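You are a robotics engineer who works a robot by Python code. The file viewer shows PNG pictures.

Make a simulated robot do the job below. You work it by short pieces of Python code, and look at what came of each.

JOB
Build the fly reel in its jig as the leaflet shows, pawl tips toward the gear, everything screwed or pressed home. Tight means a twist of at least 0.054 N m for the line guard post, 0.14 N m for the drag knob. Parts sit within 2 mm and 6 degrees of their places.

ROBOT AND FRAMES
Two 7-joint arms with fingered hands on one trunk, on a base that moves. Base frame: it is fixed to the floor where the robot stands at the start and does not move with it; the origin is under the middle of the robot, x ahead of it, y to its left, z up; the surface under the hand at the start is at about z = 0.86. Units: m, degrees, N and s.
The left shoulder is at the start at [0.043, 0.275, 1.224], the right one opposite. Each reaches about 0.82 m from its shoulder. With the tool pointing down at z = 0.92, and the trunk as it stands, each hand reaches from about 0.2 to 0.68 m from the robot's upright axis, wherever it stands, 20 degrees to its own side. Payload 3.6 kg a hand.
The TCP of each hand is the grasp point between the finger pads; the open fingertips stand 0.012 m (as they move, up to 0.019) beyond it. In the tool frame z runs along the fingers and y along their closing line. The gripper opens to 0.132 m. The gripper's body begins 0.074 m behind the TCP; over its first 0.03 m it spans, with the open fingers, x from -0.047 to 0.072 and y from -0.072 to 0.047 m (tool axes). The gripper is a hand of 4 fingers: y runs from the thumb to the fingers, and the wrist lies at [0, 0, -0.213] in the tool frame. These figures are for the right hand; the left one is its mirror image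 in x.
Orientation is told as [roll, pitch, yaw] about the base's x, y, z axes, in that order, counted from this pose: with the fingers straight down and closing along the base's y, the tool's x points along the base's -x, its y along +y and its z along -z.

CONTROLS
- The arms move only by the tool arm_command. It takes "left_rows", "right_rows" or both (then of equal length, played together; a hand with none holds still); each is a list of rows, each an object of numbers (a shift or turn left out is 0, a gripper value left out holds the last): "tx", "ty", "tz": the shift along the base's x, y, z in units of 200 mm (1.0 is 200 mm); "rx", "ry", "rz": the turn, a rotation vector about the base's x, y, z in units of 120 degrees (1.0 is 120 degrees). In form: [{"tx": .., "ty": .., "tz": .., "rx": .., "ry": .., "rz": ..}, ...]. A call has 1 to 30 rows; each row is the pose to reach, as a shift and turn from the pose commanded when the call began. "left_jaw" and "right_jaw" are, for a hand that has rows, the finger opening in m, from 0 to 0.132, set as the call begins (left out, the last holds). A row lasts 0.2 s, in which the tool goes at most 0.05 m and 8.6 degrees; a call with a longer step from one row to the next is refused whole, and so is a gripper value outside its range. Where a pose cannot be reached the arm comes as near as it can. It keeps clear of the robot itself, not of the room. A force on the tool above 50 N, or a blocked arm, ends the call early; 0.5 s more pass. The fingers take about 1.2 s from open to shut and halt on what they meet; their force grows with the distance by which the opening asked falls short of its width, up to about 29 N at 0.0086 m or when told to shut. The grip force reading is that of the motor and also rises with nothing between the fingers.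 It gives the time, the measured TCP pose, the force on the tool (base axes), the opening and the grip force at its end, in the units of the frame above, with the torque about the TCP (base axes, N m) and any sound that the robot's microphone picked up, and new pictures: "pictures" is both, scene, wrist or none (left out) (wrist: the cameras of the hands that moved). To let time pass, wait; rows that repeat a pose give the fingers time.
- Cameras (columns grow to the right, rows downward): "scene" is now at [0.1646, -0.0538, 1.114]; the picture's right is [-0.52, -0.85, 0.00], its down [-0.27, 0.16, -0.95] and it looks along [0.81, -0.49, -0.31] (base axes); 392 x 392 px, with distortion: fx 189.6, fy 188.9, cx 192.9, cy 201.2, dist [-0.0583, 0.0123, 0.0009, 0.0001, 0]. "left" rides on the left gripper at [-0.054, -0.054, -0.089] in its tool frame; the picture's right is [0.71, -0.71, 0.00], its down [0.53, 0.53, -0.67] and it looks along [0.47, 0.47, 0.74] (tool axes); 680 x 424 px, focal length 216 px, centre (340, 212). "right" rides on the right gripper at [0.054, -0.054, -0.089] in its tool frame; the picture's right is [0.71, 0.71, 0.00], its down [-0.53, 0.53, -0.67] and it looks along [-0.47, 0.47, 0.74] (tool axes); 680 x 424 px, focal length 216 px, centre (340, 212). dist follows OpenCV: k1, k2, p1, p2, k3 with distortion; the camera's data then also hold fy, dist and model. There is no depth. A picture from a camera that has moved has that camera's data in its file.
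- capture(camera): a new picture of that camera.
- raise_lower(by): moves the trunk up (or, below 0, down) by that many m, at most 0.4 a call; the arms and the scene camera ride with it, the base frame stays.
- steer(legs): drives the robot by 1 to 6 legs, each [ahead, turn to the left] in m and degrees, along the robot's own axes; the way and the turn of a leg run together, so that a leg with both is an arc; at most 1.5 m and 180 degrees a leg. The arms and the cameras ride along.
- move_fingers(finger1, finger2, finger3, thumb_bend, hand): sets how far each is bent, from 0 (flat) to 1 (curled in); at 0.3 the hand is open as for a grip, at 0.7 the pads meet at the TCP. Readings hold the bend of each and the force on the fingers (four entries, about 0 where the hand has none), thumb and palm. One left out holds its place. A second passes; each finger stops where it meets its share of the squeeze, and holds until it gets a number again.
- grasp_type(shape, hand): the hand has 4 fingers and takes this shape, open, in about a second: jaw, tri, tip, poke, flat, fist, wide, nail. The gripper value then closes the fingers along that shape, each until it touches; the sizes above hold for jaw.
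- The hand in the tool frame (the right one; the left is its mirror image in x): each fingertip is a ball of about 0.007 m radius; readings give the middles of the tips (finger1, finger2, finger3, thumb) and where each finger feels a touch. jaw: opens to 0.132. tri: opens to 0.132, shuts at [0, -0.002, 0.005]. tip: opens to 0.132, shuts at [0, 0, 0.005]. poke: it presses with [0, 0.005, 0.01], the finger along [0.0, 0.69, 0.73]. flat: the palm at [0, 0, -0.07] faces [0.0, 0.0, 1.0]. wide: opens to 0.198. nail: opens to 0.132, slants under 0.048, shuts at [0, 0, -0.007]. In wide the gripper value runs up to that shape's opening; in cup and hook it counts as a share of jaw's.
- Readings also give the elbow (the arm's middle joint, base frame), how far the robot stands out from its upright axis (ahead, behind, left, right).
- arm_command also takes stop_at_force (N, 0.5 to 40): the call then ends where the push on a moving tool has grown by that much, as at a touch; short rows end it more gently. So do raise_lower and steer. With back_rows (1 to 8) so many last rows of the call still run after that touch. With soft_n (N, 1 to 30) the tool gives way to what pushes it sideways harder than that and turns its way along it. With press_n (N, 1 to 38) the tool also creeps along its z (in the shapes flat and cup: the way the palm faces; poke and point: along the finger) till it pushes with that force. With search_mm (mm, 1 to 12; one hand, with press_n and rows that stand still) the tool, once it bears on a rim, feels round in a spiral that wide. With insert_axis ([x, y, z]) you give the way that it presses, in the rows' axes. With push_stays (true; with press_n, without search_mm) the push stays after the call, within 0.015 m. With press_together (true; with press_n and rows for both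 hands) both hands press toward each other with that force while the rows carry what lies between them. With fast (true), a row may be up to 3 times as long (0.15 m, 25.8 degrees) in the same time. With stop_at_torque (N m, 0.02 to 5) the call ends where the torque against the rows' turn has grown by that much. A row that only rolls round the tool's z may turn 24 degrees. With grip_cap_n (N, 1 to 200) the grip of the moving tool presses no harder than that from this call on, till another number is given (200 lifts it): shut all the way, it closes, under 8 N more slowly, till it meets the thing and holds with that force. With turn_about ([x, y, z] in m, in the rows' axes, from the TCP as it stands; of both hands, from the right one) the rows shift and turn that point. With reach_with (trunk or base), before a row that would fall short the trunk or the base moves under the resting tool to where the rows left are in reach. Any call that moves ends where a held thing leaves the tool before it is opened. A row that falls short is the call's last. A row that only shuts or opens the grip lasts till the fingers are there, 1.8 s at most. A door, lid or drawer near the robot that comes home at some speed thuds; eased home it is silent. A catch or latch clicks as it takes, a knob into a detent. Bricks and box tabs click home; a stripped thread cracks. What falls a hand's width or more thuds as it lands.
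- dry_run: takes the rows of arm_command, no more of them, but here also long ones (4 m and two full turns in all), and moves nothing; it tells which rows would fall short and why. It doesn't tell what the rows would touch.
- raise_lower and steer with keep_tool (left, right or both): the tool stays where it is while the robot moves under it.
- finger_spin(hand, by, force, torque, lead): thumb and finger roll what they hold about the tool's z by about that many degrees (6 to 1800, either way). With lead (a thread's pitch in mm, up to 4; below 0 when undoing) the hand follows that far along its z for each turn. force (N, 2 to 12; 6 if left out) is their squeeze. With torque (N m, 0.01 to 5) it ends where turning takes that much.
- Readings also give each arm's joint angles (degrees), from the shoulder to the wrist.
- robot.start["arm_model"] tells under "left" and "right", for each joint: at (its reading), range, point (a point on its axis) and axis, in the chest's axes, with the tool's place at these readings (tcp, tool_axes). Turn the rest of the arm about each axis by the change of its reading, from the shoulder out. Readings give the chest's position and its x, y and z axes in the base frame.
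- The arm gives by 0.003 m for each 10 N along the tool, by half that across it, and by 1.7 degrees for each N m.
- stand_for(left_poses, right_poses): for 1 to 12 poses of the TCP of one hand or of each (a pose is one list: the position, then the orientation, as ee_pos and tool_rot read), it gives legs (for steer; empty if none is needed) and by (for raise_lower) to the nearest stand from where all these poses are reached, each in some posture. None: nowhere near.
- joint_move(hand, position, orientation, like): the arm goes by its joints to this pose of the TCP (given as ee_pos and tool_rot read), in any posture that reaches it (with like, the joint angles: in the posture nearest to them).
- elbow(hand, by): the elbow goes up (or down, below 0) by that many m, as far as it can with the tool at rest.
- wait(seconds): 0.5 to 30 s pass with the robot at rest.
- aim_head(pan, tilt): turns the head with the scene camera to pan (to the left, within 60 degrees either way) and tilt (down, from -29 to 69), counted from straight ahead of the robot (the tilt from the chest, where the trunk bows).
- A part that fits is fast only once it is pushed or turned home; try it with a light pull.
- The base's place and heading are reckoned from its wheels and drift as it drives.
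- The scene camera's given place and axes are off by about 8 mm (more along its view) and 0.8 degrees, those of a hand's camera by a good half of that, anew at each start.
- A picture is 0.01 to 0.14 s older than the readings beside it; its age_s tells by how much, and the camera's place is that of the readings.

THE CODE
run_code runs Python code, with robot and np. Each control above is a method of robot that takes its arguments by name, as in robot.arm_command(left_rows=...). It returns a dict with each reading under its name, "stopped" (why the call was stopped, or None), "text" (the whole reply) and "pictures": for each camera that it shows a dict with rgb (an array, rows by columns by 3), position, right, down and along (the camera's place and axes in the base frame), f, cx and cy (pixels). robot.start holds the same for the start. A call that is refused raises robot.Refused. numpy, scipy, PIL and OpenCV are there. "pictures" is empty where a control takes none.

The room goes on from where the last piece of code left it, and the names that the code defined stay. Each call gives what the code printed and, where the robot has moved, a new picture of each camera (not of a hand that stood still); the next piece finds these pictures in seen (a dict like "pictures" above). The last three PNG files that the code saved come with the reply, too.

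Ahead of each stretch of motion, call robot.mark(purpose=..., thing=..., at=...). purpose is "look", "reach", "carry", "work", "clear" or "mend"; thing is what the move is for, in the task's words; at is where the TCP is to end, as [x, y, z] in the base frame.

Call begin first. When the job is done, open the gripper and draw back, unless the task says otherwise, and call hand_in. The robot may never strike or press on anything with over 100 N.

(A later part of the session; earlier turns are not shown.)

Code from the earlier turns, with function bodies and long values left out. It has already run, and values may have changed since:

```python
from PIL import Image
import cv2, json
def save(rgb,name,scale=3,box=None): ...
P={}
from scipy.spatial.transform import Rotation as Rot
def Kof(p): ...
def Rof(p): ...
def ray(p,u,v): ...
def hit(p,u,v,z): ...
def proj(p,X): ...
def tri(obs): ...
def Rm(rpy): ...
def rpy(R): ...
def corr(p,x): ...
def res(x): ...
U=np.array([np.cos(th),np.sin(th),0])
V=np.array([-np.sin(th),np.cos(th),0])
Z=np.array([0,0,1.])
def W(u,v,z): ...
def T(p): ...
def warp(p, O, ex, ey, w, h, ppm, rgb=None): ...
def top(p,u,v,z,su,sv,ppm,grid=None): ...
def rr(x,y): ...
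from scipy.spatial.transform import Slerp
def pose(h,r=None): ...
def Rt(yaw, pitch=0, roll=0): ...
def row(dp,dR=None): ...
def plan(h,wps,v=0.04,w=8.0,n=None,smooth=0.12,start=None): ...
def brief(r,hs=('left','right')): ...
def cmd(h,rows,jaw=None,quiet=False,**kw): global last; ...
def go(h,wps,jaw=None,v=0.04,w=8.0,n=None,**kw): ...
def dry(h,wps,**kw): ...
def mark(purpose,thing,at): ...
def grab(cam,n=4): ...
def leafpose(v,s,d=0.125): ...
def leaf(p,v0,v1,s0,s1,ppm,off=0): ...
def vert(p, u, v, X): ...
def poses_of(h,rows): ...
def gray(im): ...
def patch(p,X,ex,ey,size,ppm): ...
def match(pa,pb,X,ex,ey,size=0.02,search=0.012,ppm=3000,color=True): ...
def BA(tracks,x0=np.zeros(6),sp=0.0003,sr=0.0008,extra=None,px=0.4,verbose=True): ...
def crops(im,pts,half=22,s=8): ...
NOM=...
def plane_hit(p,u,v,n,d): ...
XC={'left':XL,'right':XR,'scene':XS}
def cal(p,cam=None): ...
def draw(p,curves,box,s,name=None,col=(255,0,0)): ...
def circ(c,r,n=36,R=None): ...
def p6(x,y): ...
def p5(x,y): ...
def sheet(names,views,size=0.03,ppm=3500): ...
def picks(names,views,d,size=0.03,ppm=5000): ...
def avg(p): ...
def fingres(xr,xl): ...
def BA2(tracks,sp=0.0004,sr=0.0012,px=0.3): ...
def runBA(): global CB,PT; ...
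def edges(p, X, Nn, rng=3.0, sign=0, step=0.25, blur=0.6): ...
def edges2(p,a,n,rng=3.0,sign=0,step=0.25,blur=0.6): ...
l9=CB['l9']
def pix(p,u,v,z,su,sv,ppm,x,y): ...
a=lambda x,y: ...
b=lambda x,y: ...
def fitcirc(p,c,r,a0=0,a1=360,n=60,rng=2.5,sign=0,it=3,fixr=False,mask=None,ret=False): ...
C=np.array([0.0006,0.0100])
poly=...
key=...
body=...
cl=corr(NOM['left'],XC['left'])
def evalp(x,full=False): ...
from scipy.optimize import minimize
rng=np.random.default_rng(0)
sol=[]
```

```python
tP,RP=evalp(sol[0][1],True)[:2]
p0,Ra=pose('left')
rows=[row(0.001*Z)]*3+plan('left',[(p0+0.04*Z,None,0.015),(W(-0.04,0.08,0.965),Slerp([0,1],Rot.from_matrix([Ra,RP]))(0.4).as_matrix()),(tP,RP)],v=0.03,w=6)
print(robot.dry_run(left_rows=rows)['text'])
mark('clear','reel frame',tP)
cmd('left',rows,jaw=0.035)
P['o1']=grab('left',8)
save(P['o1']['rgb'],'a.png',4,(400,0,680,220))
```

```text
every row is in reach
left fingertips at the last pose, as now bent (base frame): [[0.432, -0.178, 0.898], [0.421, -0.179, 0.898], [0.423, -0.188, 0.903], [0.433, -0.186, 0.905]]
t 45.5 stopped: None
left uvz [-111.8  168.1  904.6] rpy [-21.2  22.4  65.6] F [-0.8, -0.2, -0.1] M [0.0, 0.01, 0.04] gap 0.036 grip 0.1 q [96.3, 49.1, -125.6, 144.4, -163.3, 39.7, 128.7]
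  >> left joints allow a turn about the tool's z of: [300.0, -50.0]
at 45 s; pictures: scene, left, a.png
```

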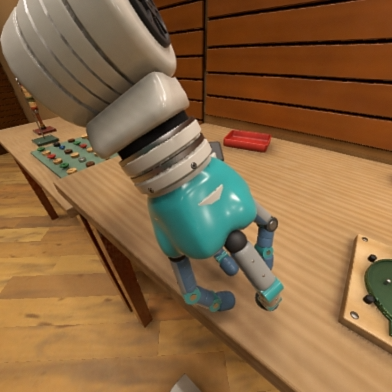

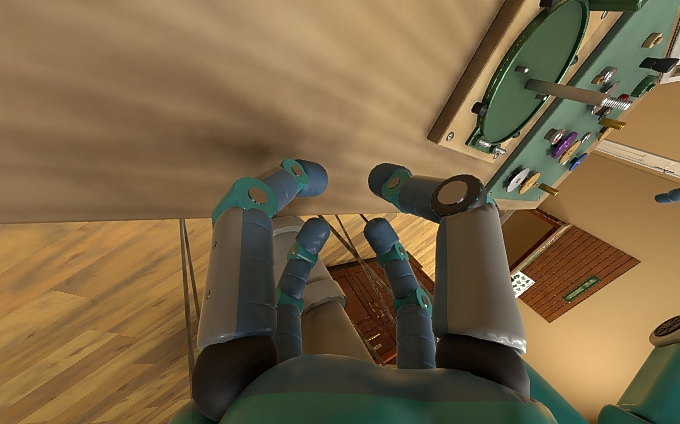

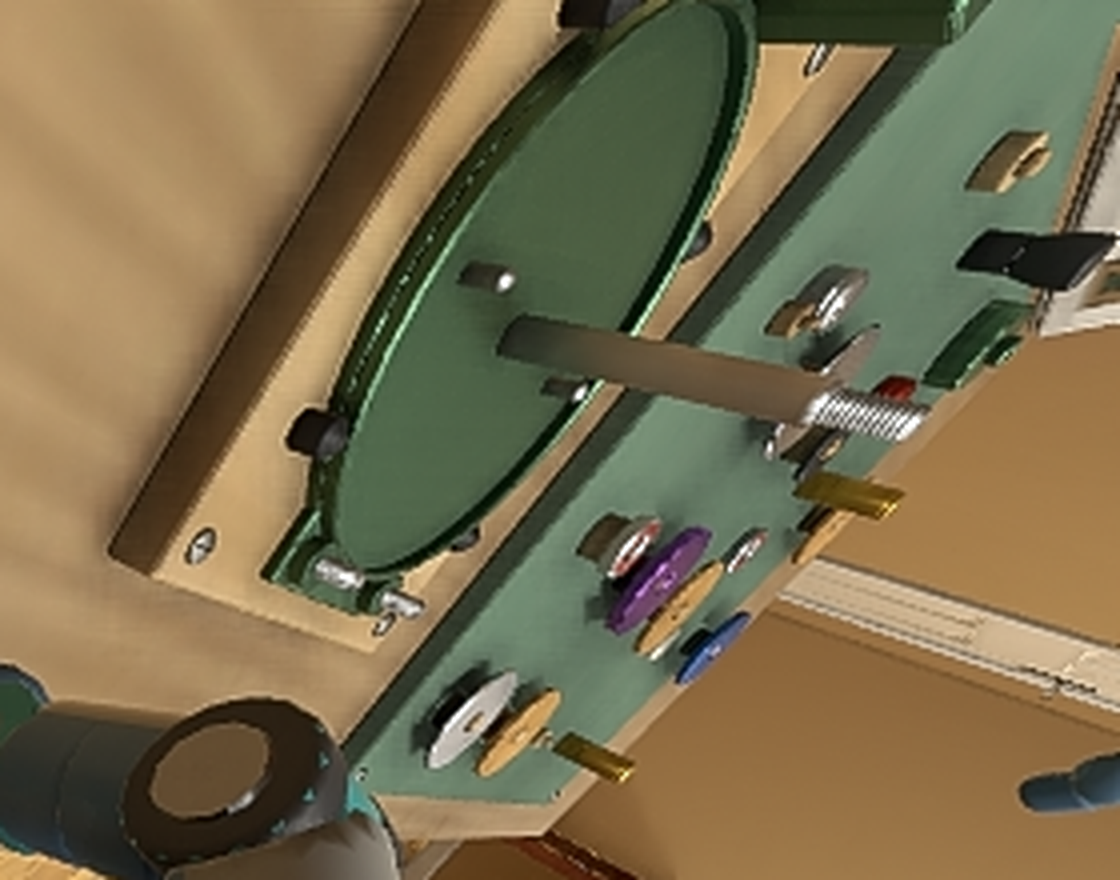

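```python
def side(p,X,w=0.06,z0=-0.02,z1=0.04,ppm=8000,grid=0.005,cross=True):
    # picture warped onto the upright plane through X that faces the camera; right = +h
    d=X-p['position']; d[2]=0; d/=np.linalg.norm(d); h=np.cross(d,Z)
    im=warp(p,X-h*w/2+z1*Z,h,-Z,w,z1-z0,ppm).copy()
    for g in np.arange(np.ceil((X[2]+z0)/grid),np.floor((X[2]+z1)/grid)+1)*grid:
        y=int(round((X[2]+z1-g)*ppm)); cv2.line(im,(0,y),(8,y),(255,255,0),1); cv2.putText(im,'%d'%round(g*1000),(10,y+4),0,0.38,(255,255,0),1)
        if cross: cv2.line(im,(int(w/2*ppm)-3,y),(int(w/2*ppm)+3,y),(255,0,0),1); cv2.line(im,(int(w/2*ppm),y-3),(int(w/2*ppm),y+3),(255,0,0),1)
    for g in np.arange(-np.floor(w/2/grid),np.floor(w/2/grid)+1)*grid:
        x=int(round((w/2+g)*ppm)); cv2.line(im,(x,0),(x,6),(255,255,0),1)
    return im
def out(name,*ims):
    H=max(i.shape[0] for i in ims)
    Image.fromarray(np.hstack([np.pad(i,((0,H-i.shape[0]),(0,4),(0,0))) for i in ims])).save(name)
o1=cal(P['o1']); r3=CB['r3'];r5=CB['r5']
out('a.png',side(o1,W(C[0],C[1],0.9),0.15,-0.045,0.05,9000))
PB=W(0.0632,-0.3679,0.885);PA=W(-0.0735,-0.3685,0.885)
out('b.png',*[side(p,PB,0.03,-0.025,0.025,9000) for p in (r3,r5,l9,o1)])
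out('c.png',*[side(p,PA,0.03,-0.025,0.025,9000) for p in (r5,l9,o1)],top(r3,-0.0735,-0.3685,0.899,0.05,0.03,9000,0.005))
```

```text
at 45 s; pictures: a.png, b.png, c.png
```

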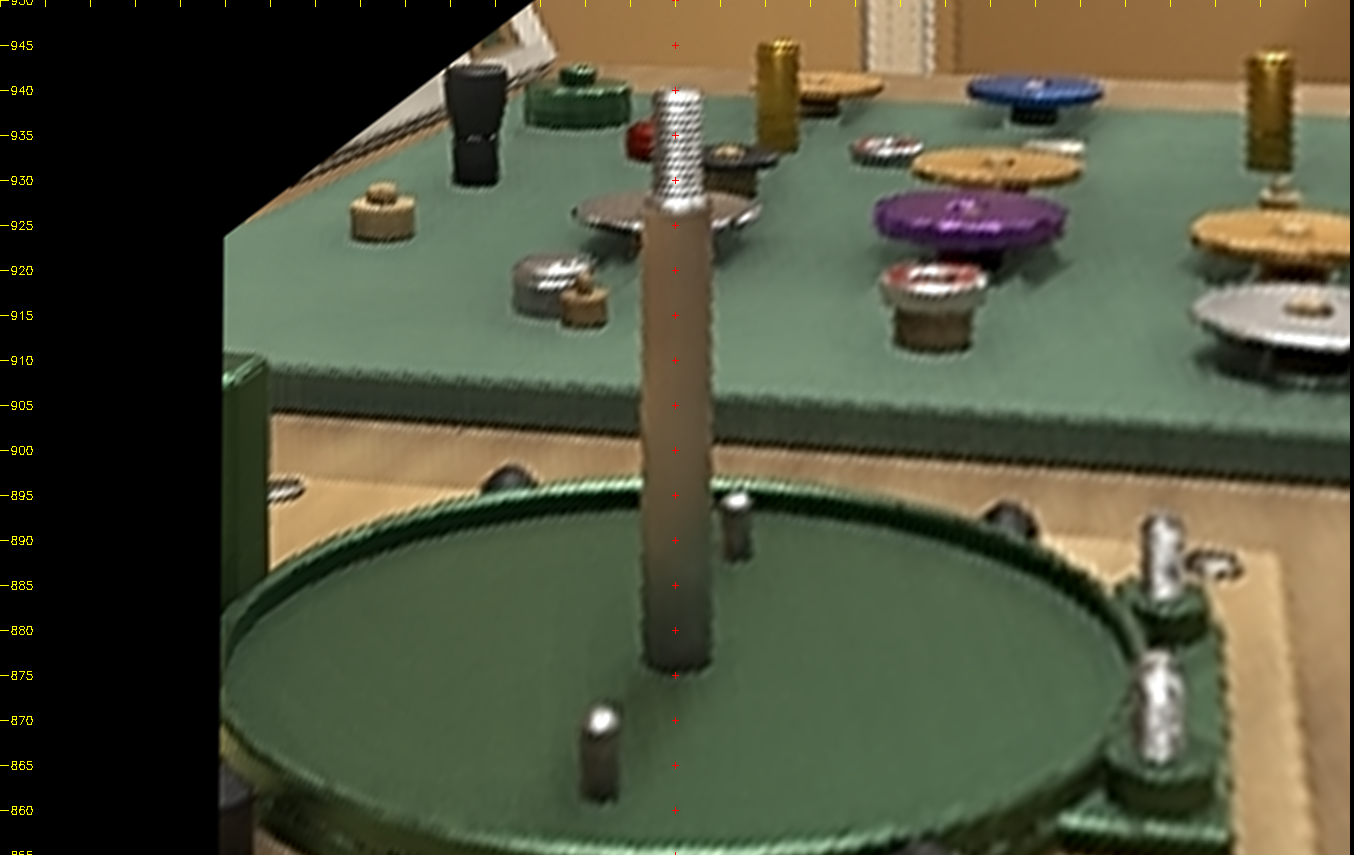

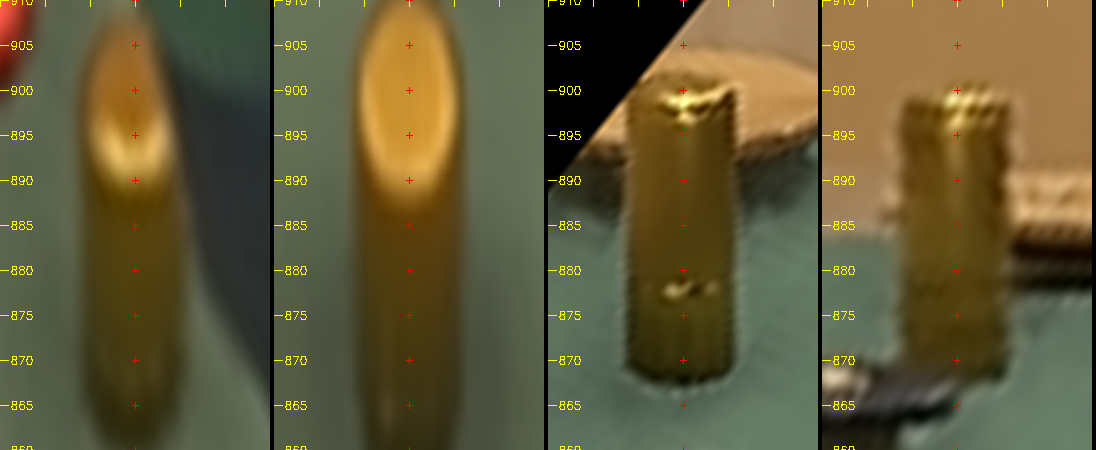

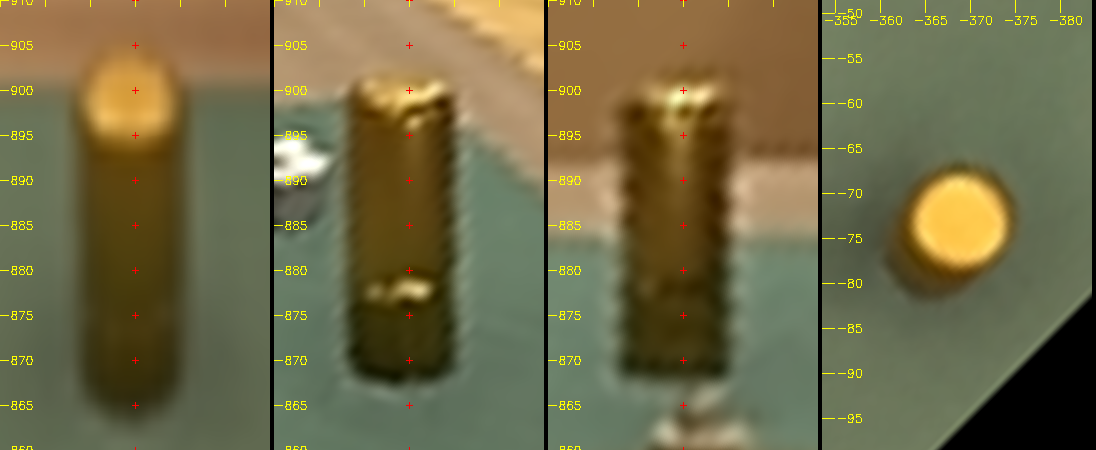

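```python
def spix(p,X,w,z0,z1,ppm,x,y):
    d=X-p['position']; d[2]=0; d/=np.linalg.norm(d); h=np.cross(d,Z)
    return proj(p,X+h*(x/ppm-w/2)+(z1-y/ppm)*Z)[0]
sp=lambda x,y:spix(o1,W(C[0],C[1],0.9),0.15,-0.045,0.05,9000,x,y)
for z in (0.889,0.890,0.891,0.892): print(z,T(hit(o1,*sp(1158,657),z))*1000,T(hit(o1,*sp(1163,516),z))*1000)
tg=W(0.0633,-0.3679,0.8965)
mark('reach','line guard post',tg)
last=robot.grasp_type(shape='tip',hand='right'); print(last['right_fingertips'],last['right_finger_gap'])
go('right',[(tg+0.035*Z,Rt(180)),(tg+0.012*Z,None,0.012)],jaw=0.036,v=0.02,w=8)
print(last['right_fingertips'])
P['r6']=grab('right',6); r6=cal(P['r6'])
out('a.png',side(r6,W(0.0633,-0.3679,0.885),0.06,-0.03,0.04,9000),side(cal(grab('left')),W(0.0633,-0.3679,0.885),0.08,-0.03,0.04,9000))
```

```text
0.889 [-52.2189  27.6337 889.    ] [-51.8066 -14.0999 889.    ]
0.89 [-52.2785  30.1747 890.    ] [-51.8711 -11.0703 890.    ]
0.891 [-52.3381  32.7156 891.    ] [-51.9355  -8.0407 891.    ]
0.892 [-52.3977  35.2566 892.    ] [-51.9999  -5.0111 892.    ]
[[0.0957, 0.0006, -0.0093], [0.0001, 0.0726, 0.0066], [-0.096, 0.0005, -0.0087], [0.0, -0.0731, 0.0041]] 0.1319
t 48.5 stopped: None
right uvz [  61.8 -366.8  908.7] rpy [ -0.1  -0.3 179.8] F [-0.4, -0.3, 0.3] M [-0.01, -0.05, 0.0] gap 0.0355 grip 0.1 q [48.1, 74.5, -55.6, 97.3, -97.0, 80.2, -57.7]
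  >> right joints allow a turn about the tool's z of: [230.0, -110.0]
[[0.0957, 0.0006, -0.0093], [0.0001, 0.0221, 0.0052], [-0.096, 0.0005, -0.0087], [-0.0001, -0.0248, 0.005]]
at 48 s; pictures: scene, right, a.png
```

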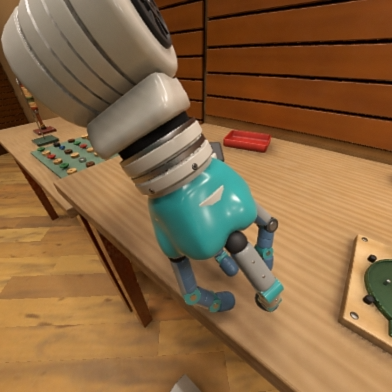

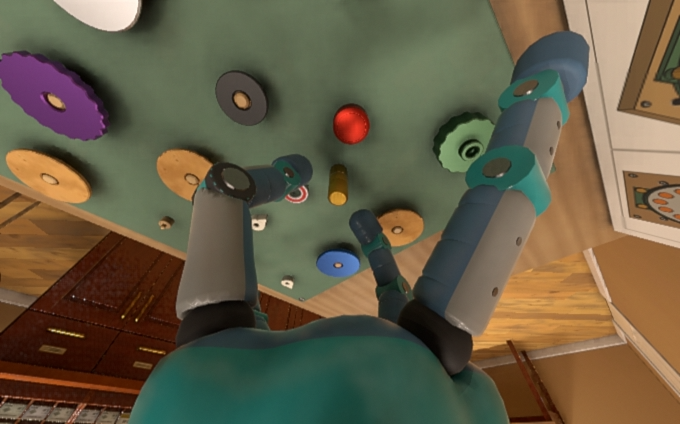

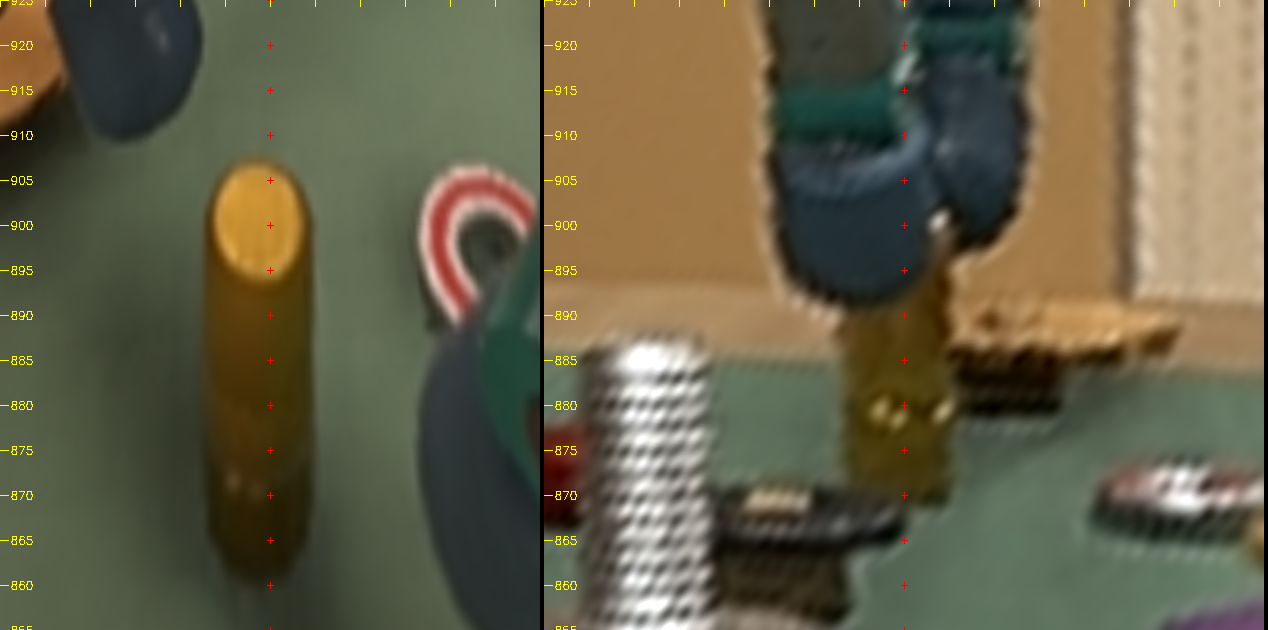

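```python
def toolof(q,cam=None):
    cam=cam or q['cam']; n=corr(NOM[cam],XC[cam]); R=Rof(q).T@Rof(n)
    return q['position']-R@n['position'],R
c_,r_,e=fitcirc(r6,W(0.0637,-0.3692,0.8995),0.005,sign=-1,rng=2); t,R=toolof(r6)
print(T(c_)*1000,r_*1000,e,T(t)*1000)
d=np.array([c_[0],c_[1],0.8965])-t; print(d*1000)
dxy=d*[1,1,0]
cmd('right',[row(dxy+d*[0,0,0.5]),row(d),row(d)],quiet=True)
cmd('right',[row([0,0,0])]*4,jaw=0.0,grip_cap_n=8)
print(last['right_fingertips'],last['right_finger forces'])
P['r7']=grab('right',6); r7=cal(P['r7'])
save(P['r7']['rgb'],'a.png',6,(250,120,420,280))
```

```text
[  63.4976 -369.5359  899.5   ] 4.8629668070705305 0.12635911572708974 [  62.1786 -367.4525  908.4378]
[  0.6564  -2.3769 -11.9378]
t 51.7 stopped: None
right uvz [  62.7 -369.6  894.8] rpy [ -0.1  -0.2 179.8] F [-0.4, 0.3, -0.1] M [-0.02, -0.01, -0.02] gap 0.0077 grip 3.5 q [47.2, 73.7, -56.1, 96.0, -97.9, 79.0, -58.5]
  >> right joints allow a turn about the tool's z of: [230.0, -110.0]
[[0.0838, 0.0001, -0.0013], [-0.0001, 0.0098, 0.006], [-0.0841, 0.0004, -0.0009], [0.0, -0.0123, 0.0046]] [0.0, 3.6, 0.0, 0.0, 3.5, 0.0]
at 52 s; pictures: scene, right, a.png
```

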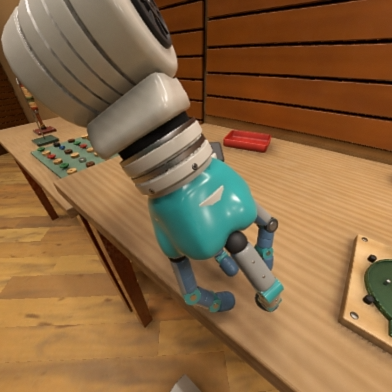

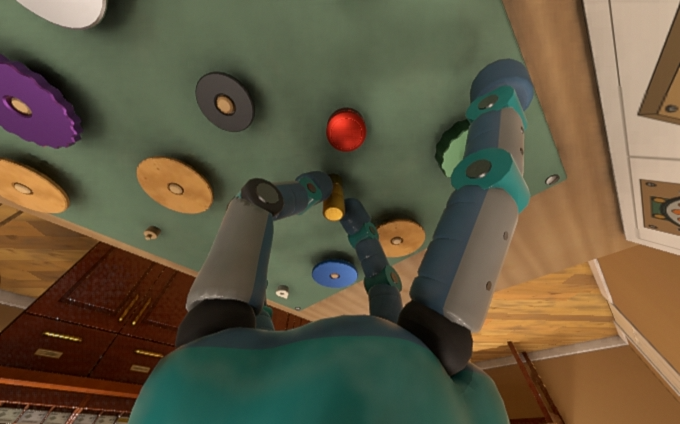

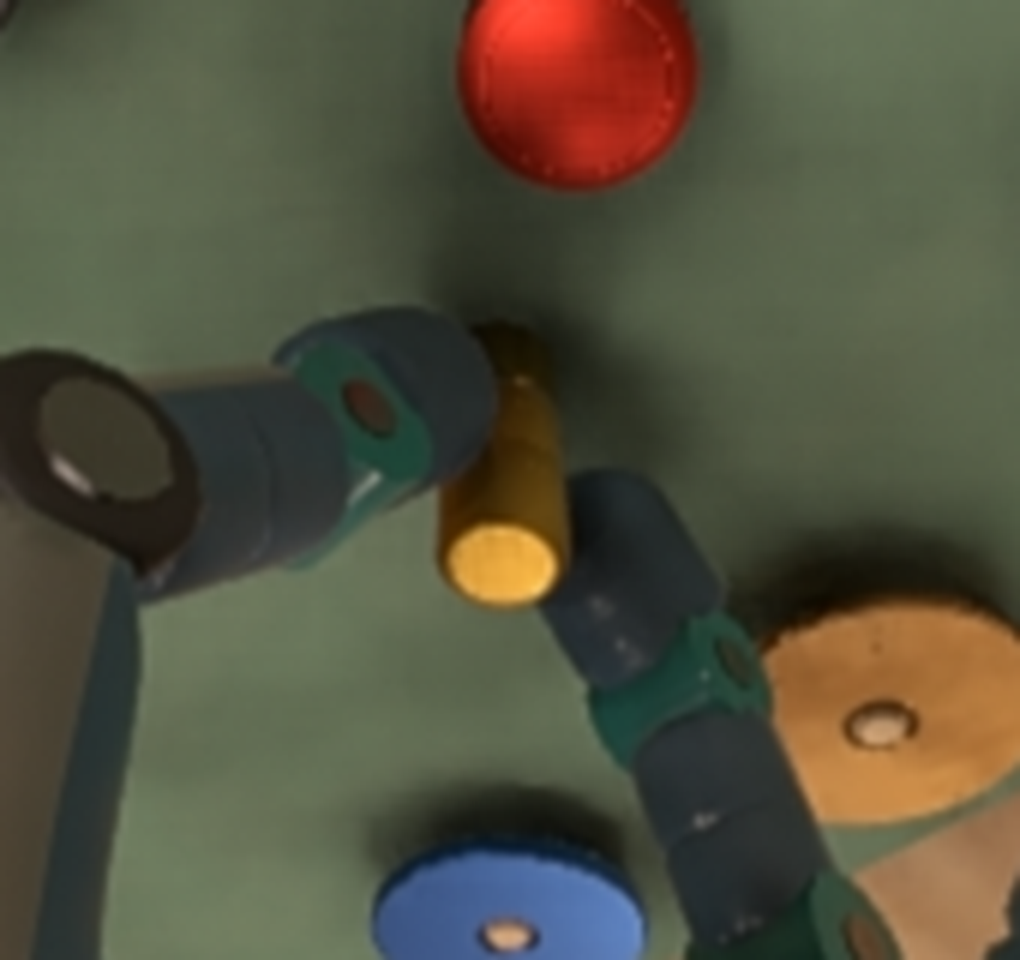

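```python
SL=W(-0.0523,0.0303,0.890); SR=W(-0.0519,-0.0105,0.890)
p0,_=pose('right'); off=V*(-0.001)
tg=SL+0.033*Z+off
mark('carry','line guard post',SL+0.02*Z)
go('right',[(p0+0.03*Z,None,0.015),(p0+0.06*Z+0.03*V-0.01*U,None),(tg+0.035*Z-0.03*V,None),(tg+0.012*Z,None,0.02),(tg,None,0.008)],v=0.04)
print(last['right_fingertips'],last['right_finger forces'])
def both(n=6):
    a=grab('right',n); b=grab('left',n); b['tool']=pose('left')
    return cal(a),cal(b)
rr8,oo=both()
out('a.png',side(rr8,SL,0.05,-0.025,0.055,11000),side(oo,SL,0.05,-0.025,0.055,11000))
print(T(o1['position'])*1000,T(oo['position'])*1000)
```

```text
t 55.5 stopped: None
right uvz [-51.3  28.8 923.3] rpy [ -0.1  -0.2 179.8] F [-0.1, -0.4, -0.2] M [-0.01, 0.02, -0.02] gap 0.0077 grip 3.6 q [68.6, 23.7, -70.0, 110.6, -108.0, 95.8, 6.7]
  >> right joints allow a turn about the tool's z of: [170.0, -180.0]
[[0.0842, -0.0004, -0.0003], [-0.0001, 0.0098, 0.006], [-0.0848, -0.0004, 0.0004], [0.0, -0.0123, 0.0046]] [0.0, 3.5, 0.0, 0.0, 3.3, 0.1]
[-57.3104 244.6621 974.4109] [-57.966  245.0286 974.8256]
at 56 s; pictures: scene, right, a.png
```

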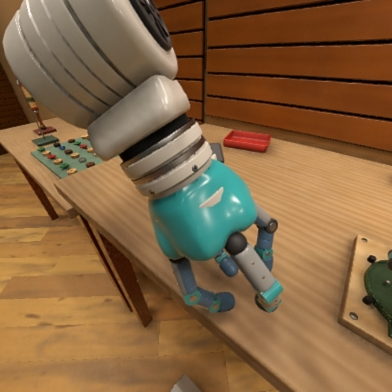

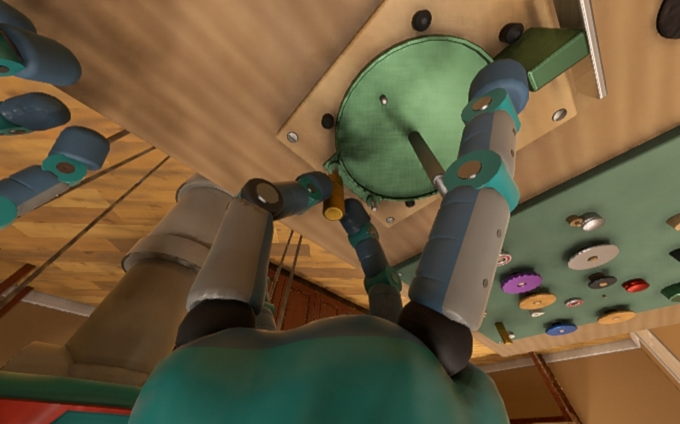

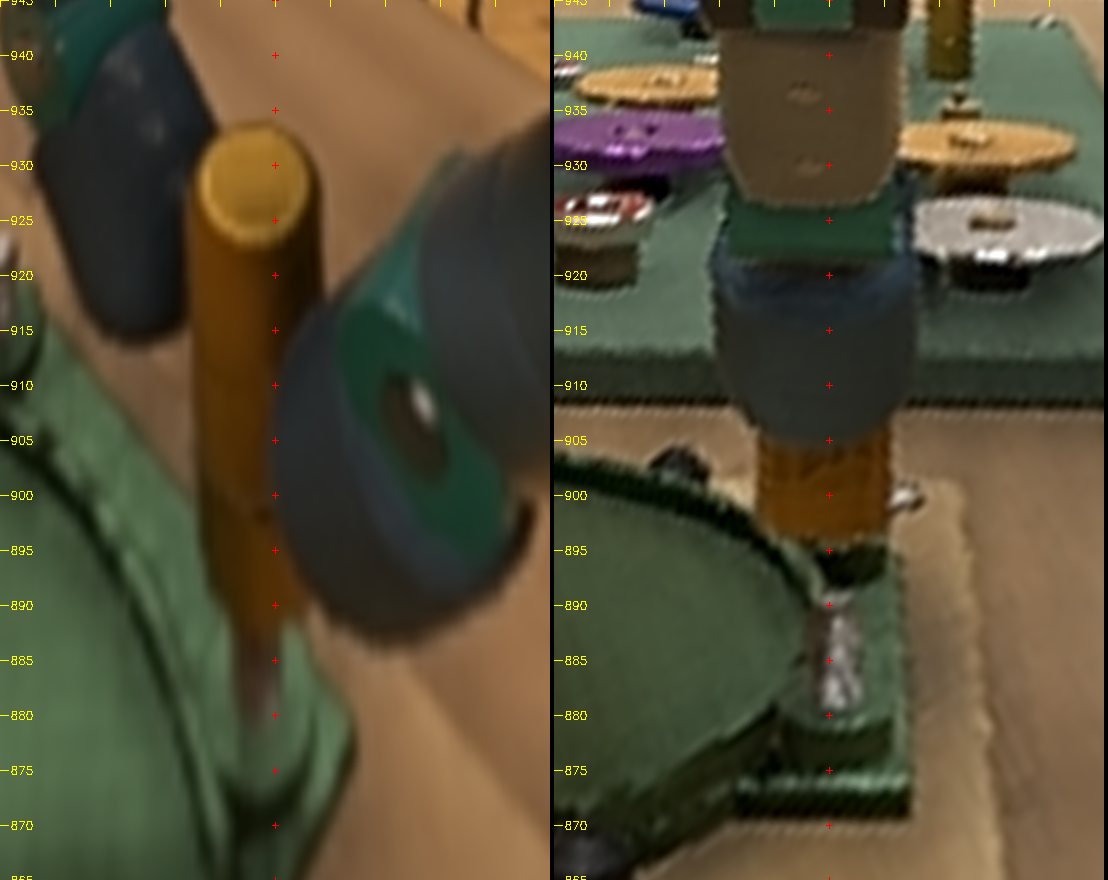

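```python
d=-0.0008*U-0.0004*V
cmd('right',[row(d-z*Z) for z in (0.002,0.005,0.007,0.008)],quiet=True)
cmd('right',[row([0,0,0])]*6,press_n=2.5)
print(last['right_fingertips'],last['right_finger forces'])
rr8,oo=both()
out('a.png',side(rr8,SL,0.05,-0.025,0.055,11000),side(oo,SL,0.05,-0.025,0.055,11000))
```

```text
t 58.1 stopped: None
right uvz [-51.   29.2 911.5] rpy [  0.   -0.2 179.8] F [-0.7, 0.3, 0.9] M [-0.01, 0.0, 0.0] gap 0.0079 grip 3.1 q [67.6, 23.6, -71.2, 110.1, -109.4, 94.7, 6.3]
  >> right joints allow a turn about the tool's z of: [170.0, -180.0]
[[0.0842, -0.0004, -0.0003], [-0.0005, 0.01, 0.005], [-0.0848, -0.0004, 0.0004], [0.0, -0.0123, 0.0046]] [0.0, 3.6, 0.0, 0.1, 3.5, 0.0]
at 58 s; pictures: scene, right, a.png
```

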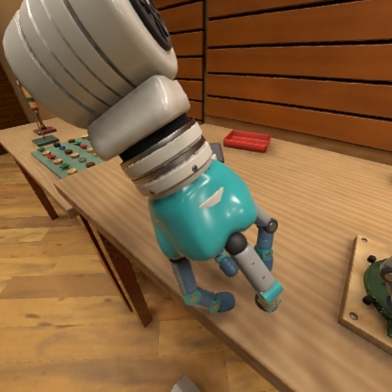

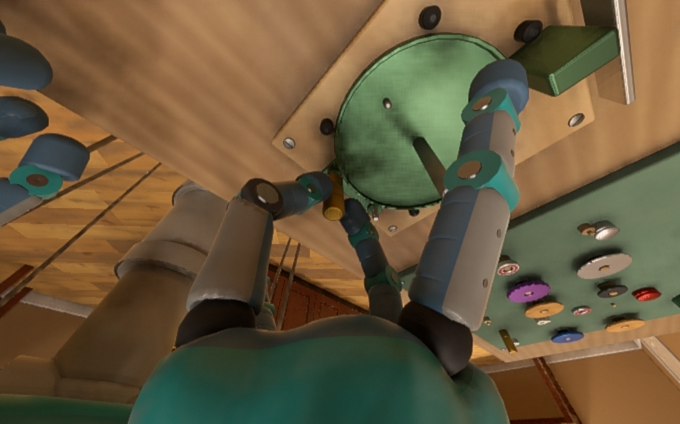

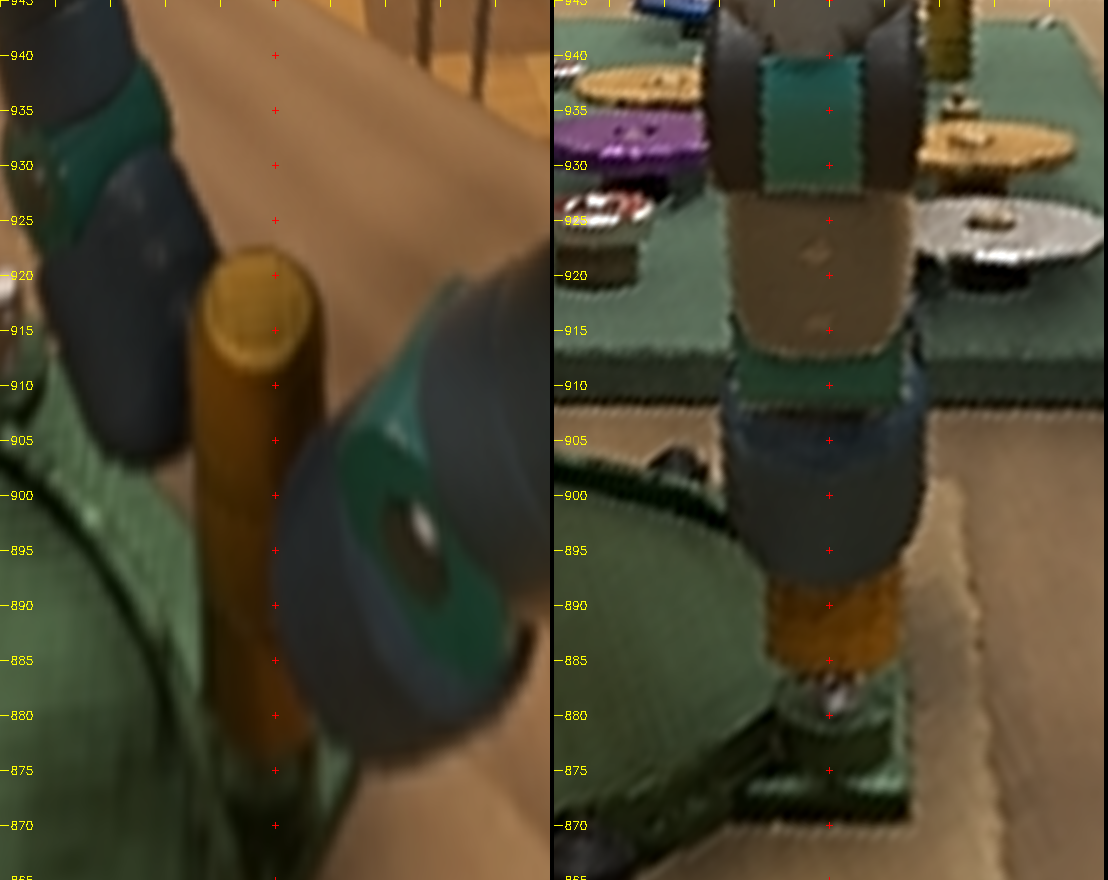

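```python
mark('work','line guard post',pose('right')[0]-0.0045*Z)
cmd('right',[row([0,0,0])]*3,press_n=2.5)
last=robot.finger_spin(hand='right',by=1440,force=6,torque=0.08,lead=0.8); brief(last,('right',))
print(last['right_fingertips'],last['right_finger forces'])
rr8,oo=both()
out('a.png',side(rr8,SL,0.05,-0.025,0.055,11000),side(oo,SL,0.05,-0.025,0.055,11000))
```

```text
t 59.1 stopped: None
right uvz [-52.8  29.8 910.6] rpy [ -0.1  -0.2 179.8] F [-1.1, 0.9, 1.6] M [-0.01, -0.01, 0.03] gap 0.0081 grip 3.6 q [67.4, 23.6, -71.4, 110.1, -109.7, 94.5, 6.3]
  >> right joints allow a turn about the tool's z of: [170.0, -180.0]
t 85.2 stopped: the twist at the wrist rose to the torque asked for
right uvz [-52.2  30.  907.9] rpy [  0.1  -0.5 166.2] F [1.3, 0.5, 0.8] M [-0.05, -0.01, 0.05] gap 0.0151 grip 0.0 q [69.9, 24.3, -74.0, 109.7, -107.7, 91.6, 20.6]
  >> fingers rolled: 246.0
  >> strokes: 4
  >> stopped: the twist at the wrist rose to the torque asked for
[[0.0836, -0.0005, 0.0004], [0.0, 0.0157, 0.0063], [-0.0792, 0.0003, 0.0022], [0.0006, -0.014, 0.0047]] [1.2, 0.1, 0.1, 0.0, 0.0, 0.0]
at 85 s; pictures: scene, right, a.png
```

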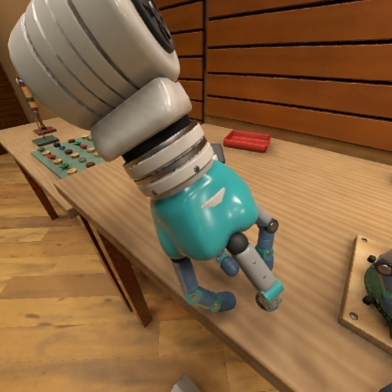

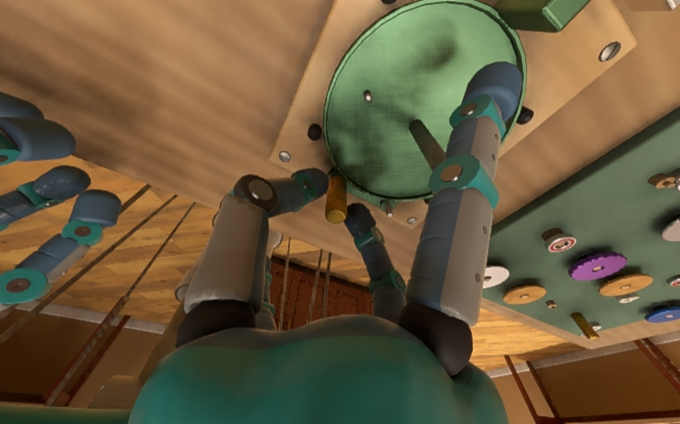

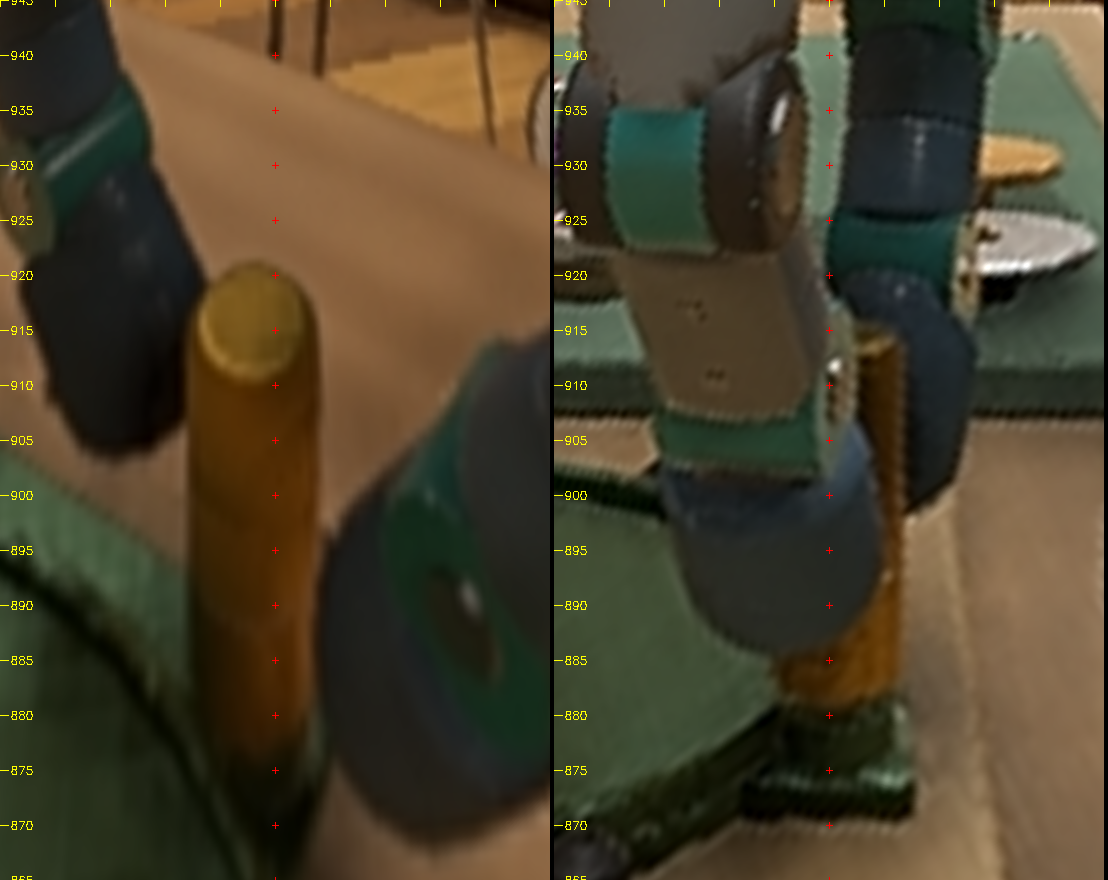

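```python
print(last['text'])
print([k for k in last if 'right' in k])
o2=oo
X=W(-0.0523,0.0303,0.885)
out('a.png',side(o1,X,0.03,-0.017,0.013,22000,0.002,False),side(oo,X,0.03,-0.017,0.013,22000,0.002,False))
out('b.png',side(oo,W(C[0],C[1],0.9),0.15,-0.035,0.07,9000))
```

```text
time: 85.2
left_ee_pos: [0.4302, -0.1806, 0.9038]
left_tool_rot: [-21.1, 22.3, 48.9]
left_contact_force: [-0.3, 0.0, -0.6]
left_mean force: [-0.22, -0.04, -0.1]
left_ft_torque: [0.02, -0.02, 0.01]
left_finger_gap: 0.036
left_finger_force: 0.1
left_shape: jaw
left_bend: [0.59, 0.59, 0.59, 0.59]
left_finger forces: [0.0, 0.0, 0.0, 0.1, 0.1, 0.0]
left_fingertips: [[-0.0237, 0.0001, 0.0052], [0.0001, 0.0243, 0.0049], [0.024, 0.0011, 0.0048], [-0.0001, -0.0242, 0.0051]]
left_joint angles: [95.9, 48.9, -125.4, 143.8, -163.1, 39.5, 128.3]
left_elbow: [0.565, 0.0934, 1.2755]
right_ee_pos: [0.4452, -0.3306, 0.9079]
right_tool_rot: [0.1, -0.5, 149.3]
right_contact_force: [1.3, 0.5, 0.8]
right_mean force: [0.57, 0.99, 0.68]
right_ft_torque: [-0.05, -0.01, 0.05]
right_finger_gap: 0.0151
right_finger_force: 0.0
right_shape: tip
right_bend: [0.18, 0.64, 0.24, 0.65]
right_finger forces: [1.2, 0.1, 0.1, 0.0, 0.0, 0.0]
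right_fingertips: [[0.0836, -0.0005, 0.0004], [0.0, 0.0157, 0.0063], [-0.0792, 0.0003, 0.0022], [0.0006, -0.014, 0.0047]]
right_touch: [[0.0579, 0.0053, -0.0324], -, -, -]
right_joint angles: [69.9, 24.3, -74.0, 109.7, -107.7, 91.6, 20.6]
right_elbow: [0.3704, -0.609, 1.1219]
trunk travel left (down, up): [-0.483, 0.192]
robot x, y, heading: [0.1388, -0.2057, -16.9]
stands out: [0.421, 0.256, 0.484, 0.371]
chest position: [0.1407, -0.209, 1.206]
chest axes: [[0.9567, -0.2907, -0.014], [0.2908, 0.9568, -0.0001], [0.0134, -0.0039, 0.9999]]
head pan, tilt: [40.0, 38.0]
fingers rolled: 246.0
strokes: 4
stopped: the twist at the wrist rose to the torque asked for
['right_ee_pos', 'right_tool_rot', 'right_contact_force', 'right_mean force', 'right_ft_torque', 'right_finger_gap', 'right_finger_force', 'right_shape', 'right_bend', 'right_finger forces', 'right_fingertips', 'right_touch', 'right_joint angles', 'right_elbow']
at 85 s; pictures: a.png, b.png
```

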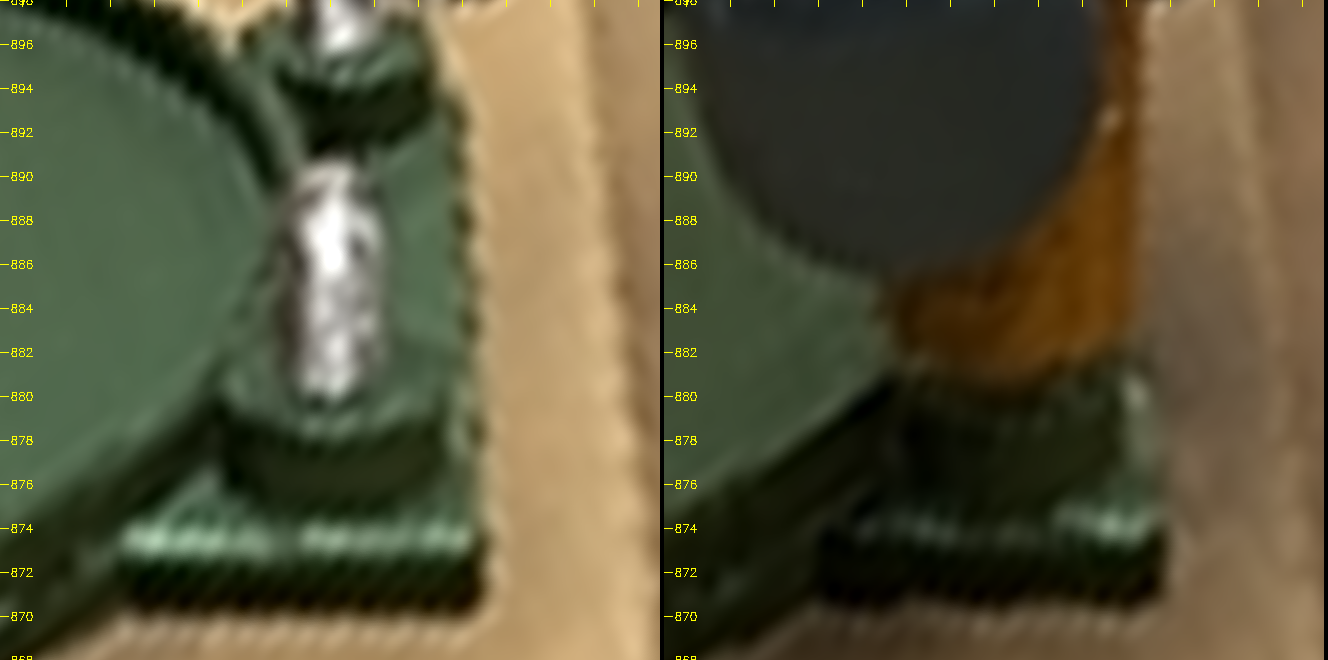

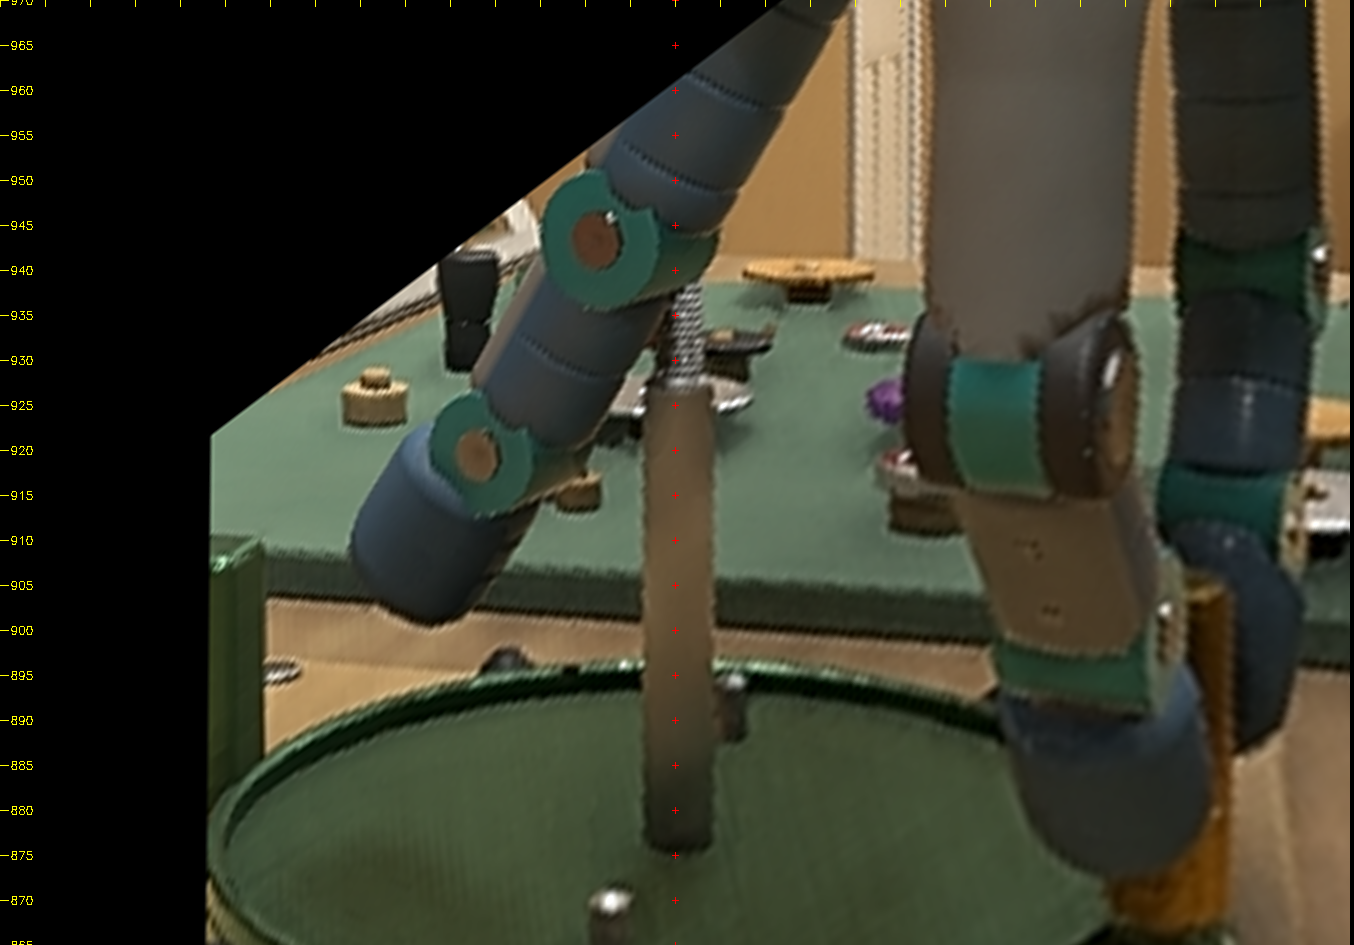

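```python
mark('mend','line guard post',pose('right')[0])
rz=lambda a:Rot.from_euler('z',a,degrees=True).as_matrix()
cmd('right',[row([0,0,0],rz(a)) for a in (8,22,38,50,54)],jaw=0.02)
print(last['right_fingertips'],last['right_finger forces'])
rr8,oo=both()
c_,r_,e=fitcirc(rr8,W(-0.0523,0.0303,0.914),0.005,sign=0,rng=2); t,R=toolof(rr8); print(T(c_)*1000,r_,e,T(t)*1000)
out('a.png',side(rr8,SL,0.05,-0.025,0.055,11000),side(oo,SL,0.05,-0.025,0.055,11000))
```

```text
t 86.7 stopped: None
right uvz [-52.6  28.8 907.5] rpy [  -0.2   -0.6 -139.4] F [0.4, 0.9, 0.5] M [-0.01, 0.01, 0.04] gap 0.0179 grip 0.1 q [74.7, 25.4, -79.0, 109.4, -104.4, 86.3, -32.4]
  >> right joints allow a turn about the tool's z of: [210.0, -140.0]
[[0.0961, -0.0001, -0.009], [-0.0005, 0.0173, 0.0064], [-0.0961, -0.0001, -0.0087], [-0.0004, -0.0165, 0.0051]] [0.0, 0.0, 0.1, 0.1, 0.1, 0.0]
[-52.9778  28.3057 914.    ] 0.005024660717073782 0.15771898178501725 [-51.5204  28.3426 907.0654]
at 87 s; pictures: scene, right, a.png
```

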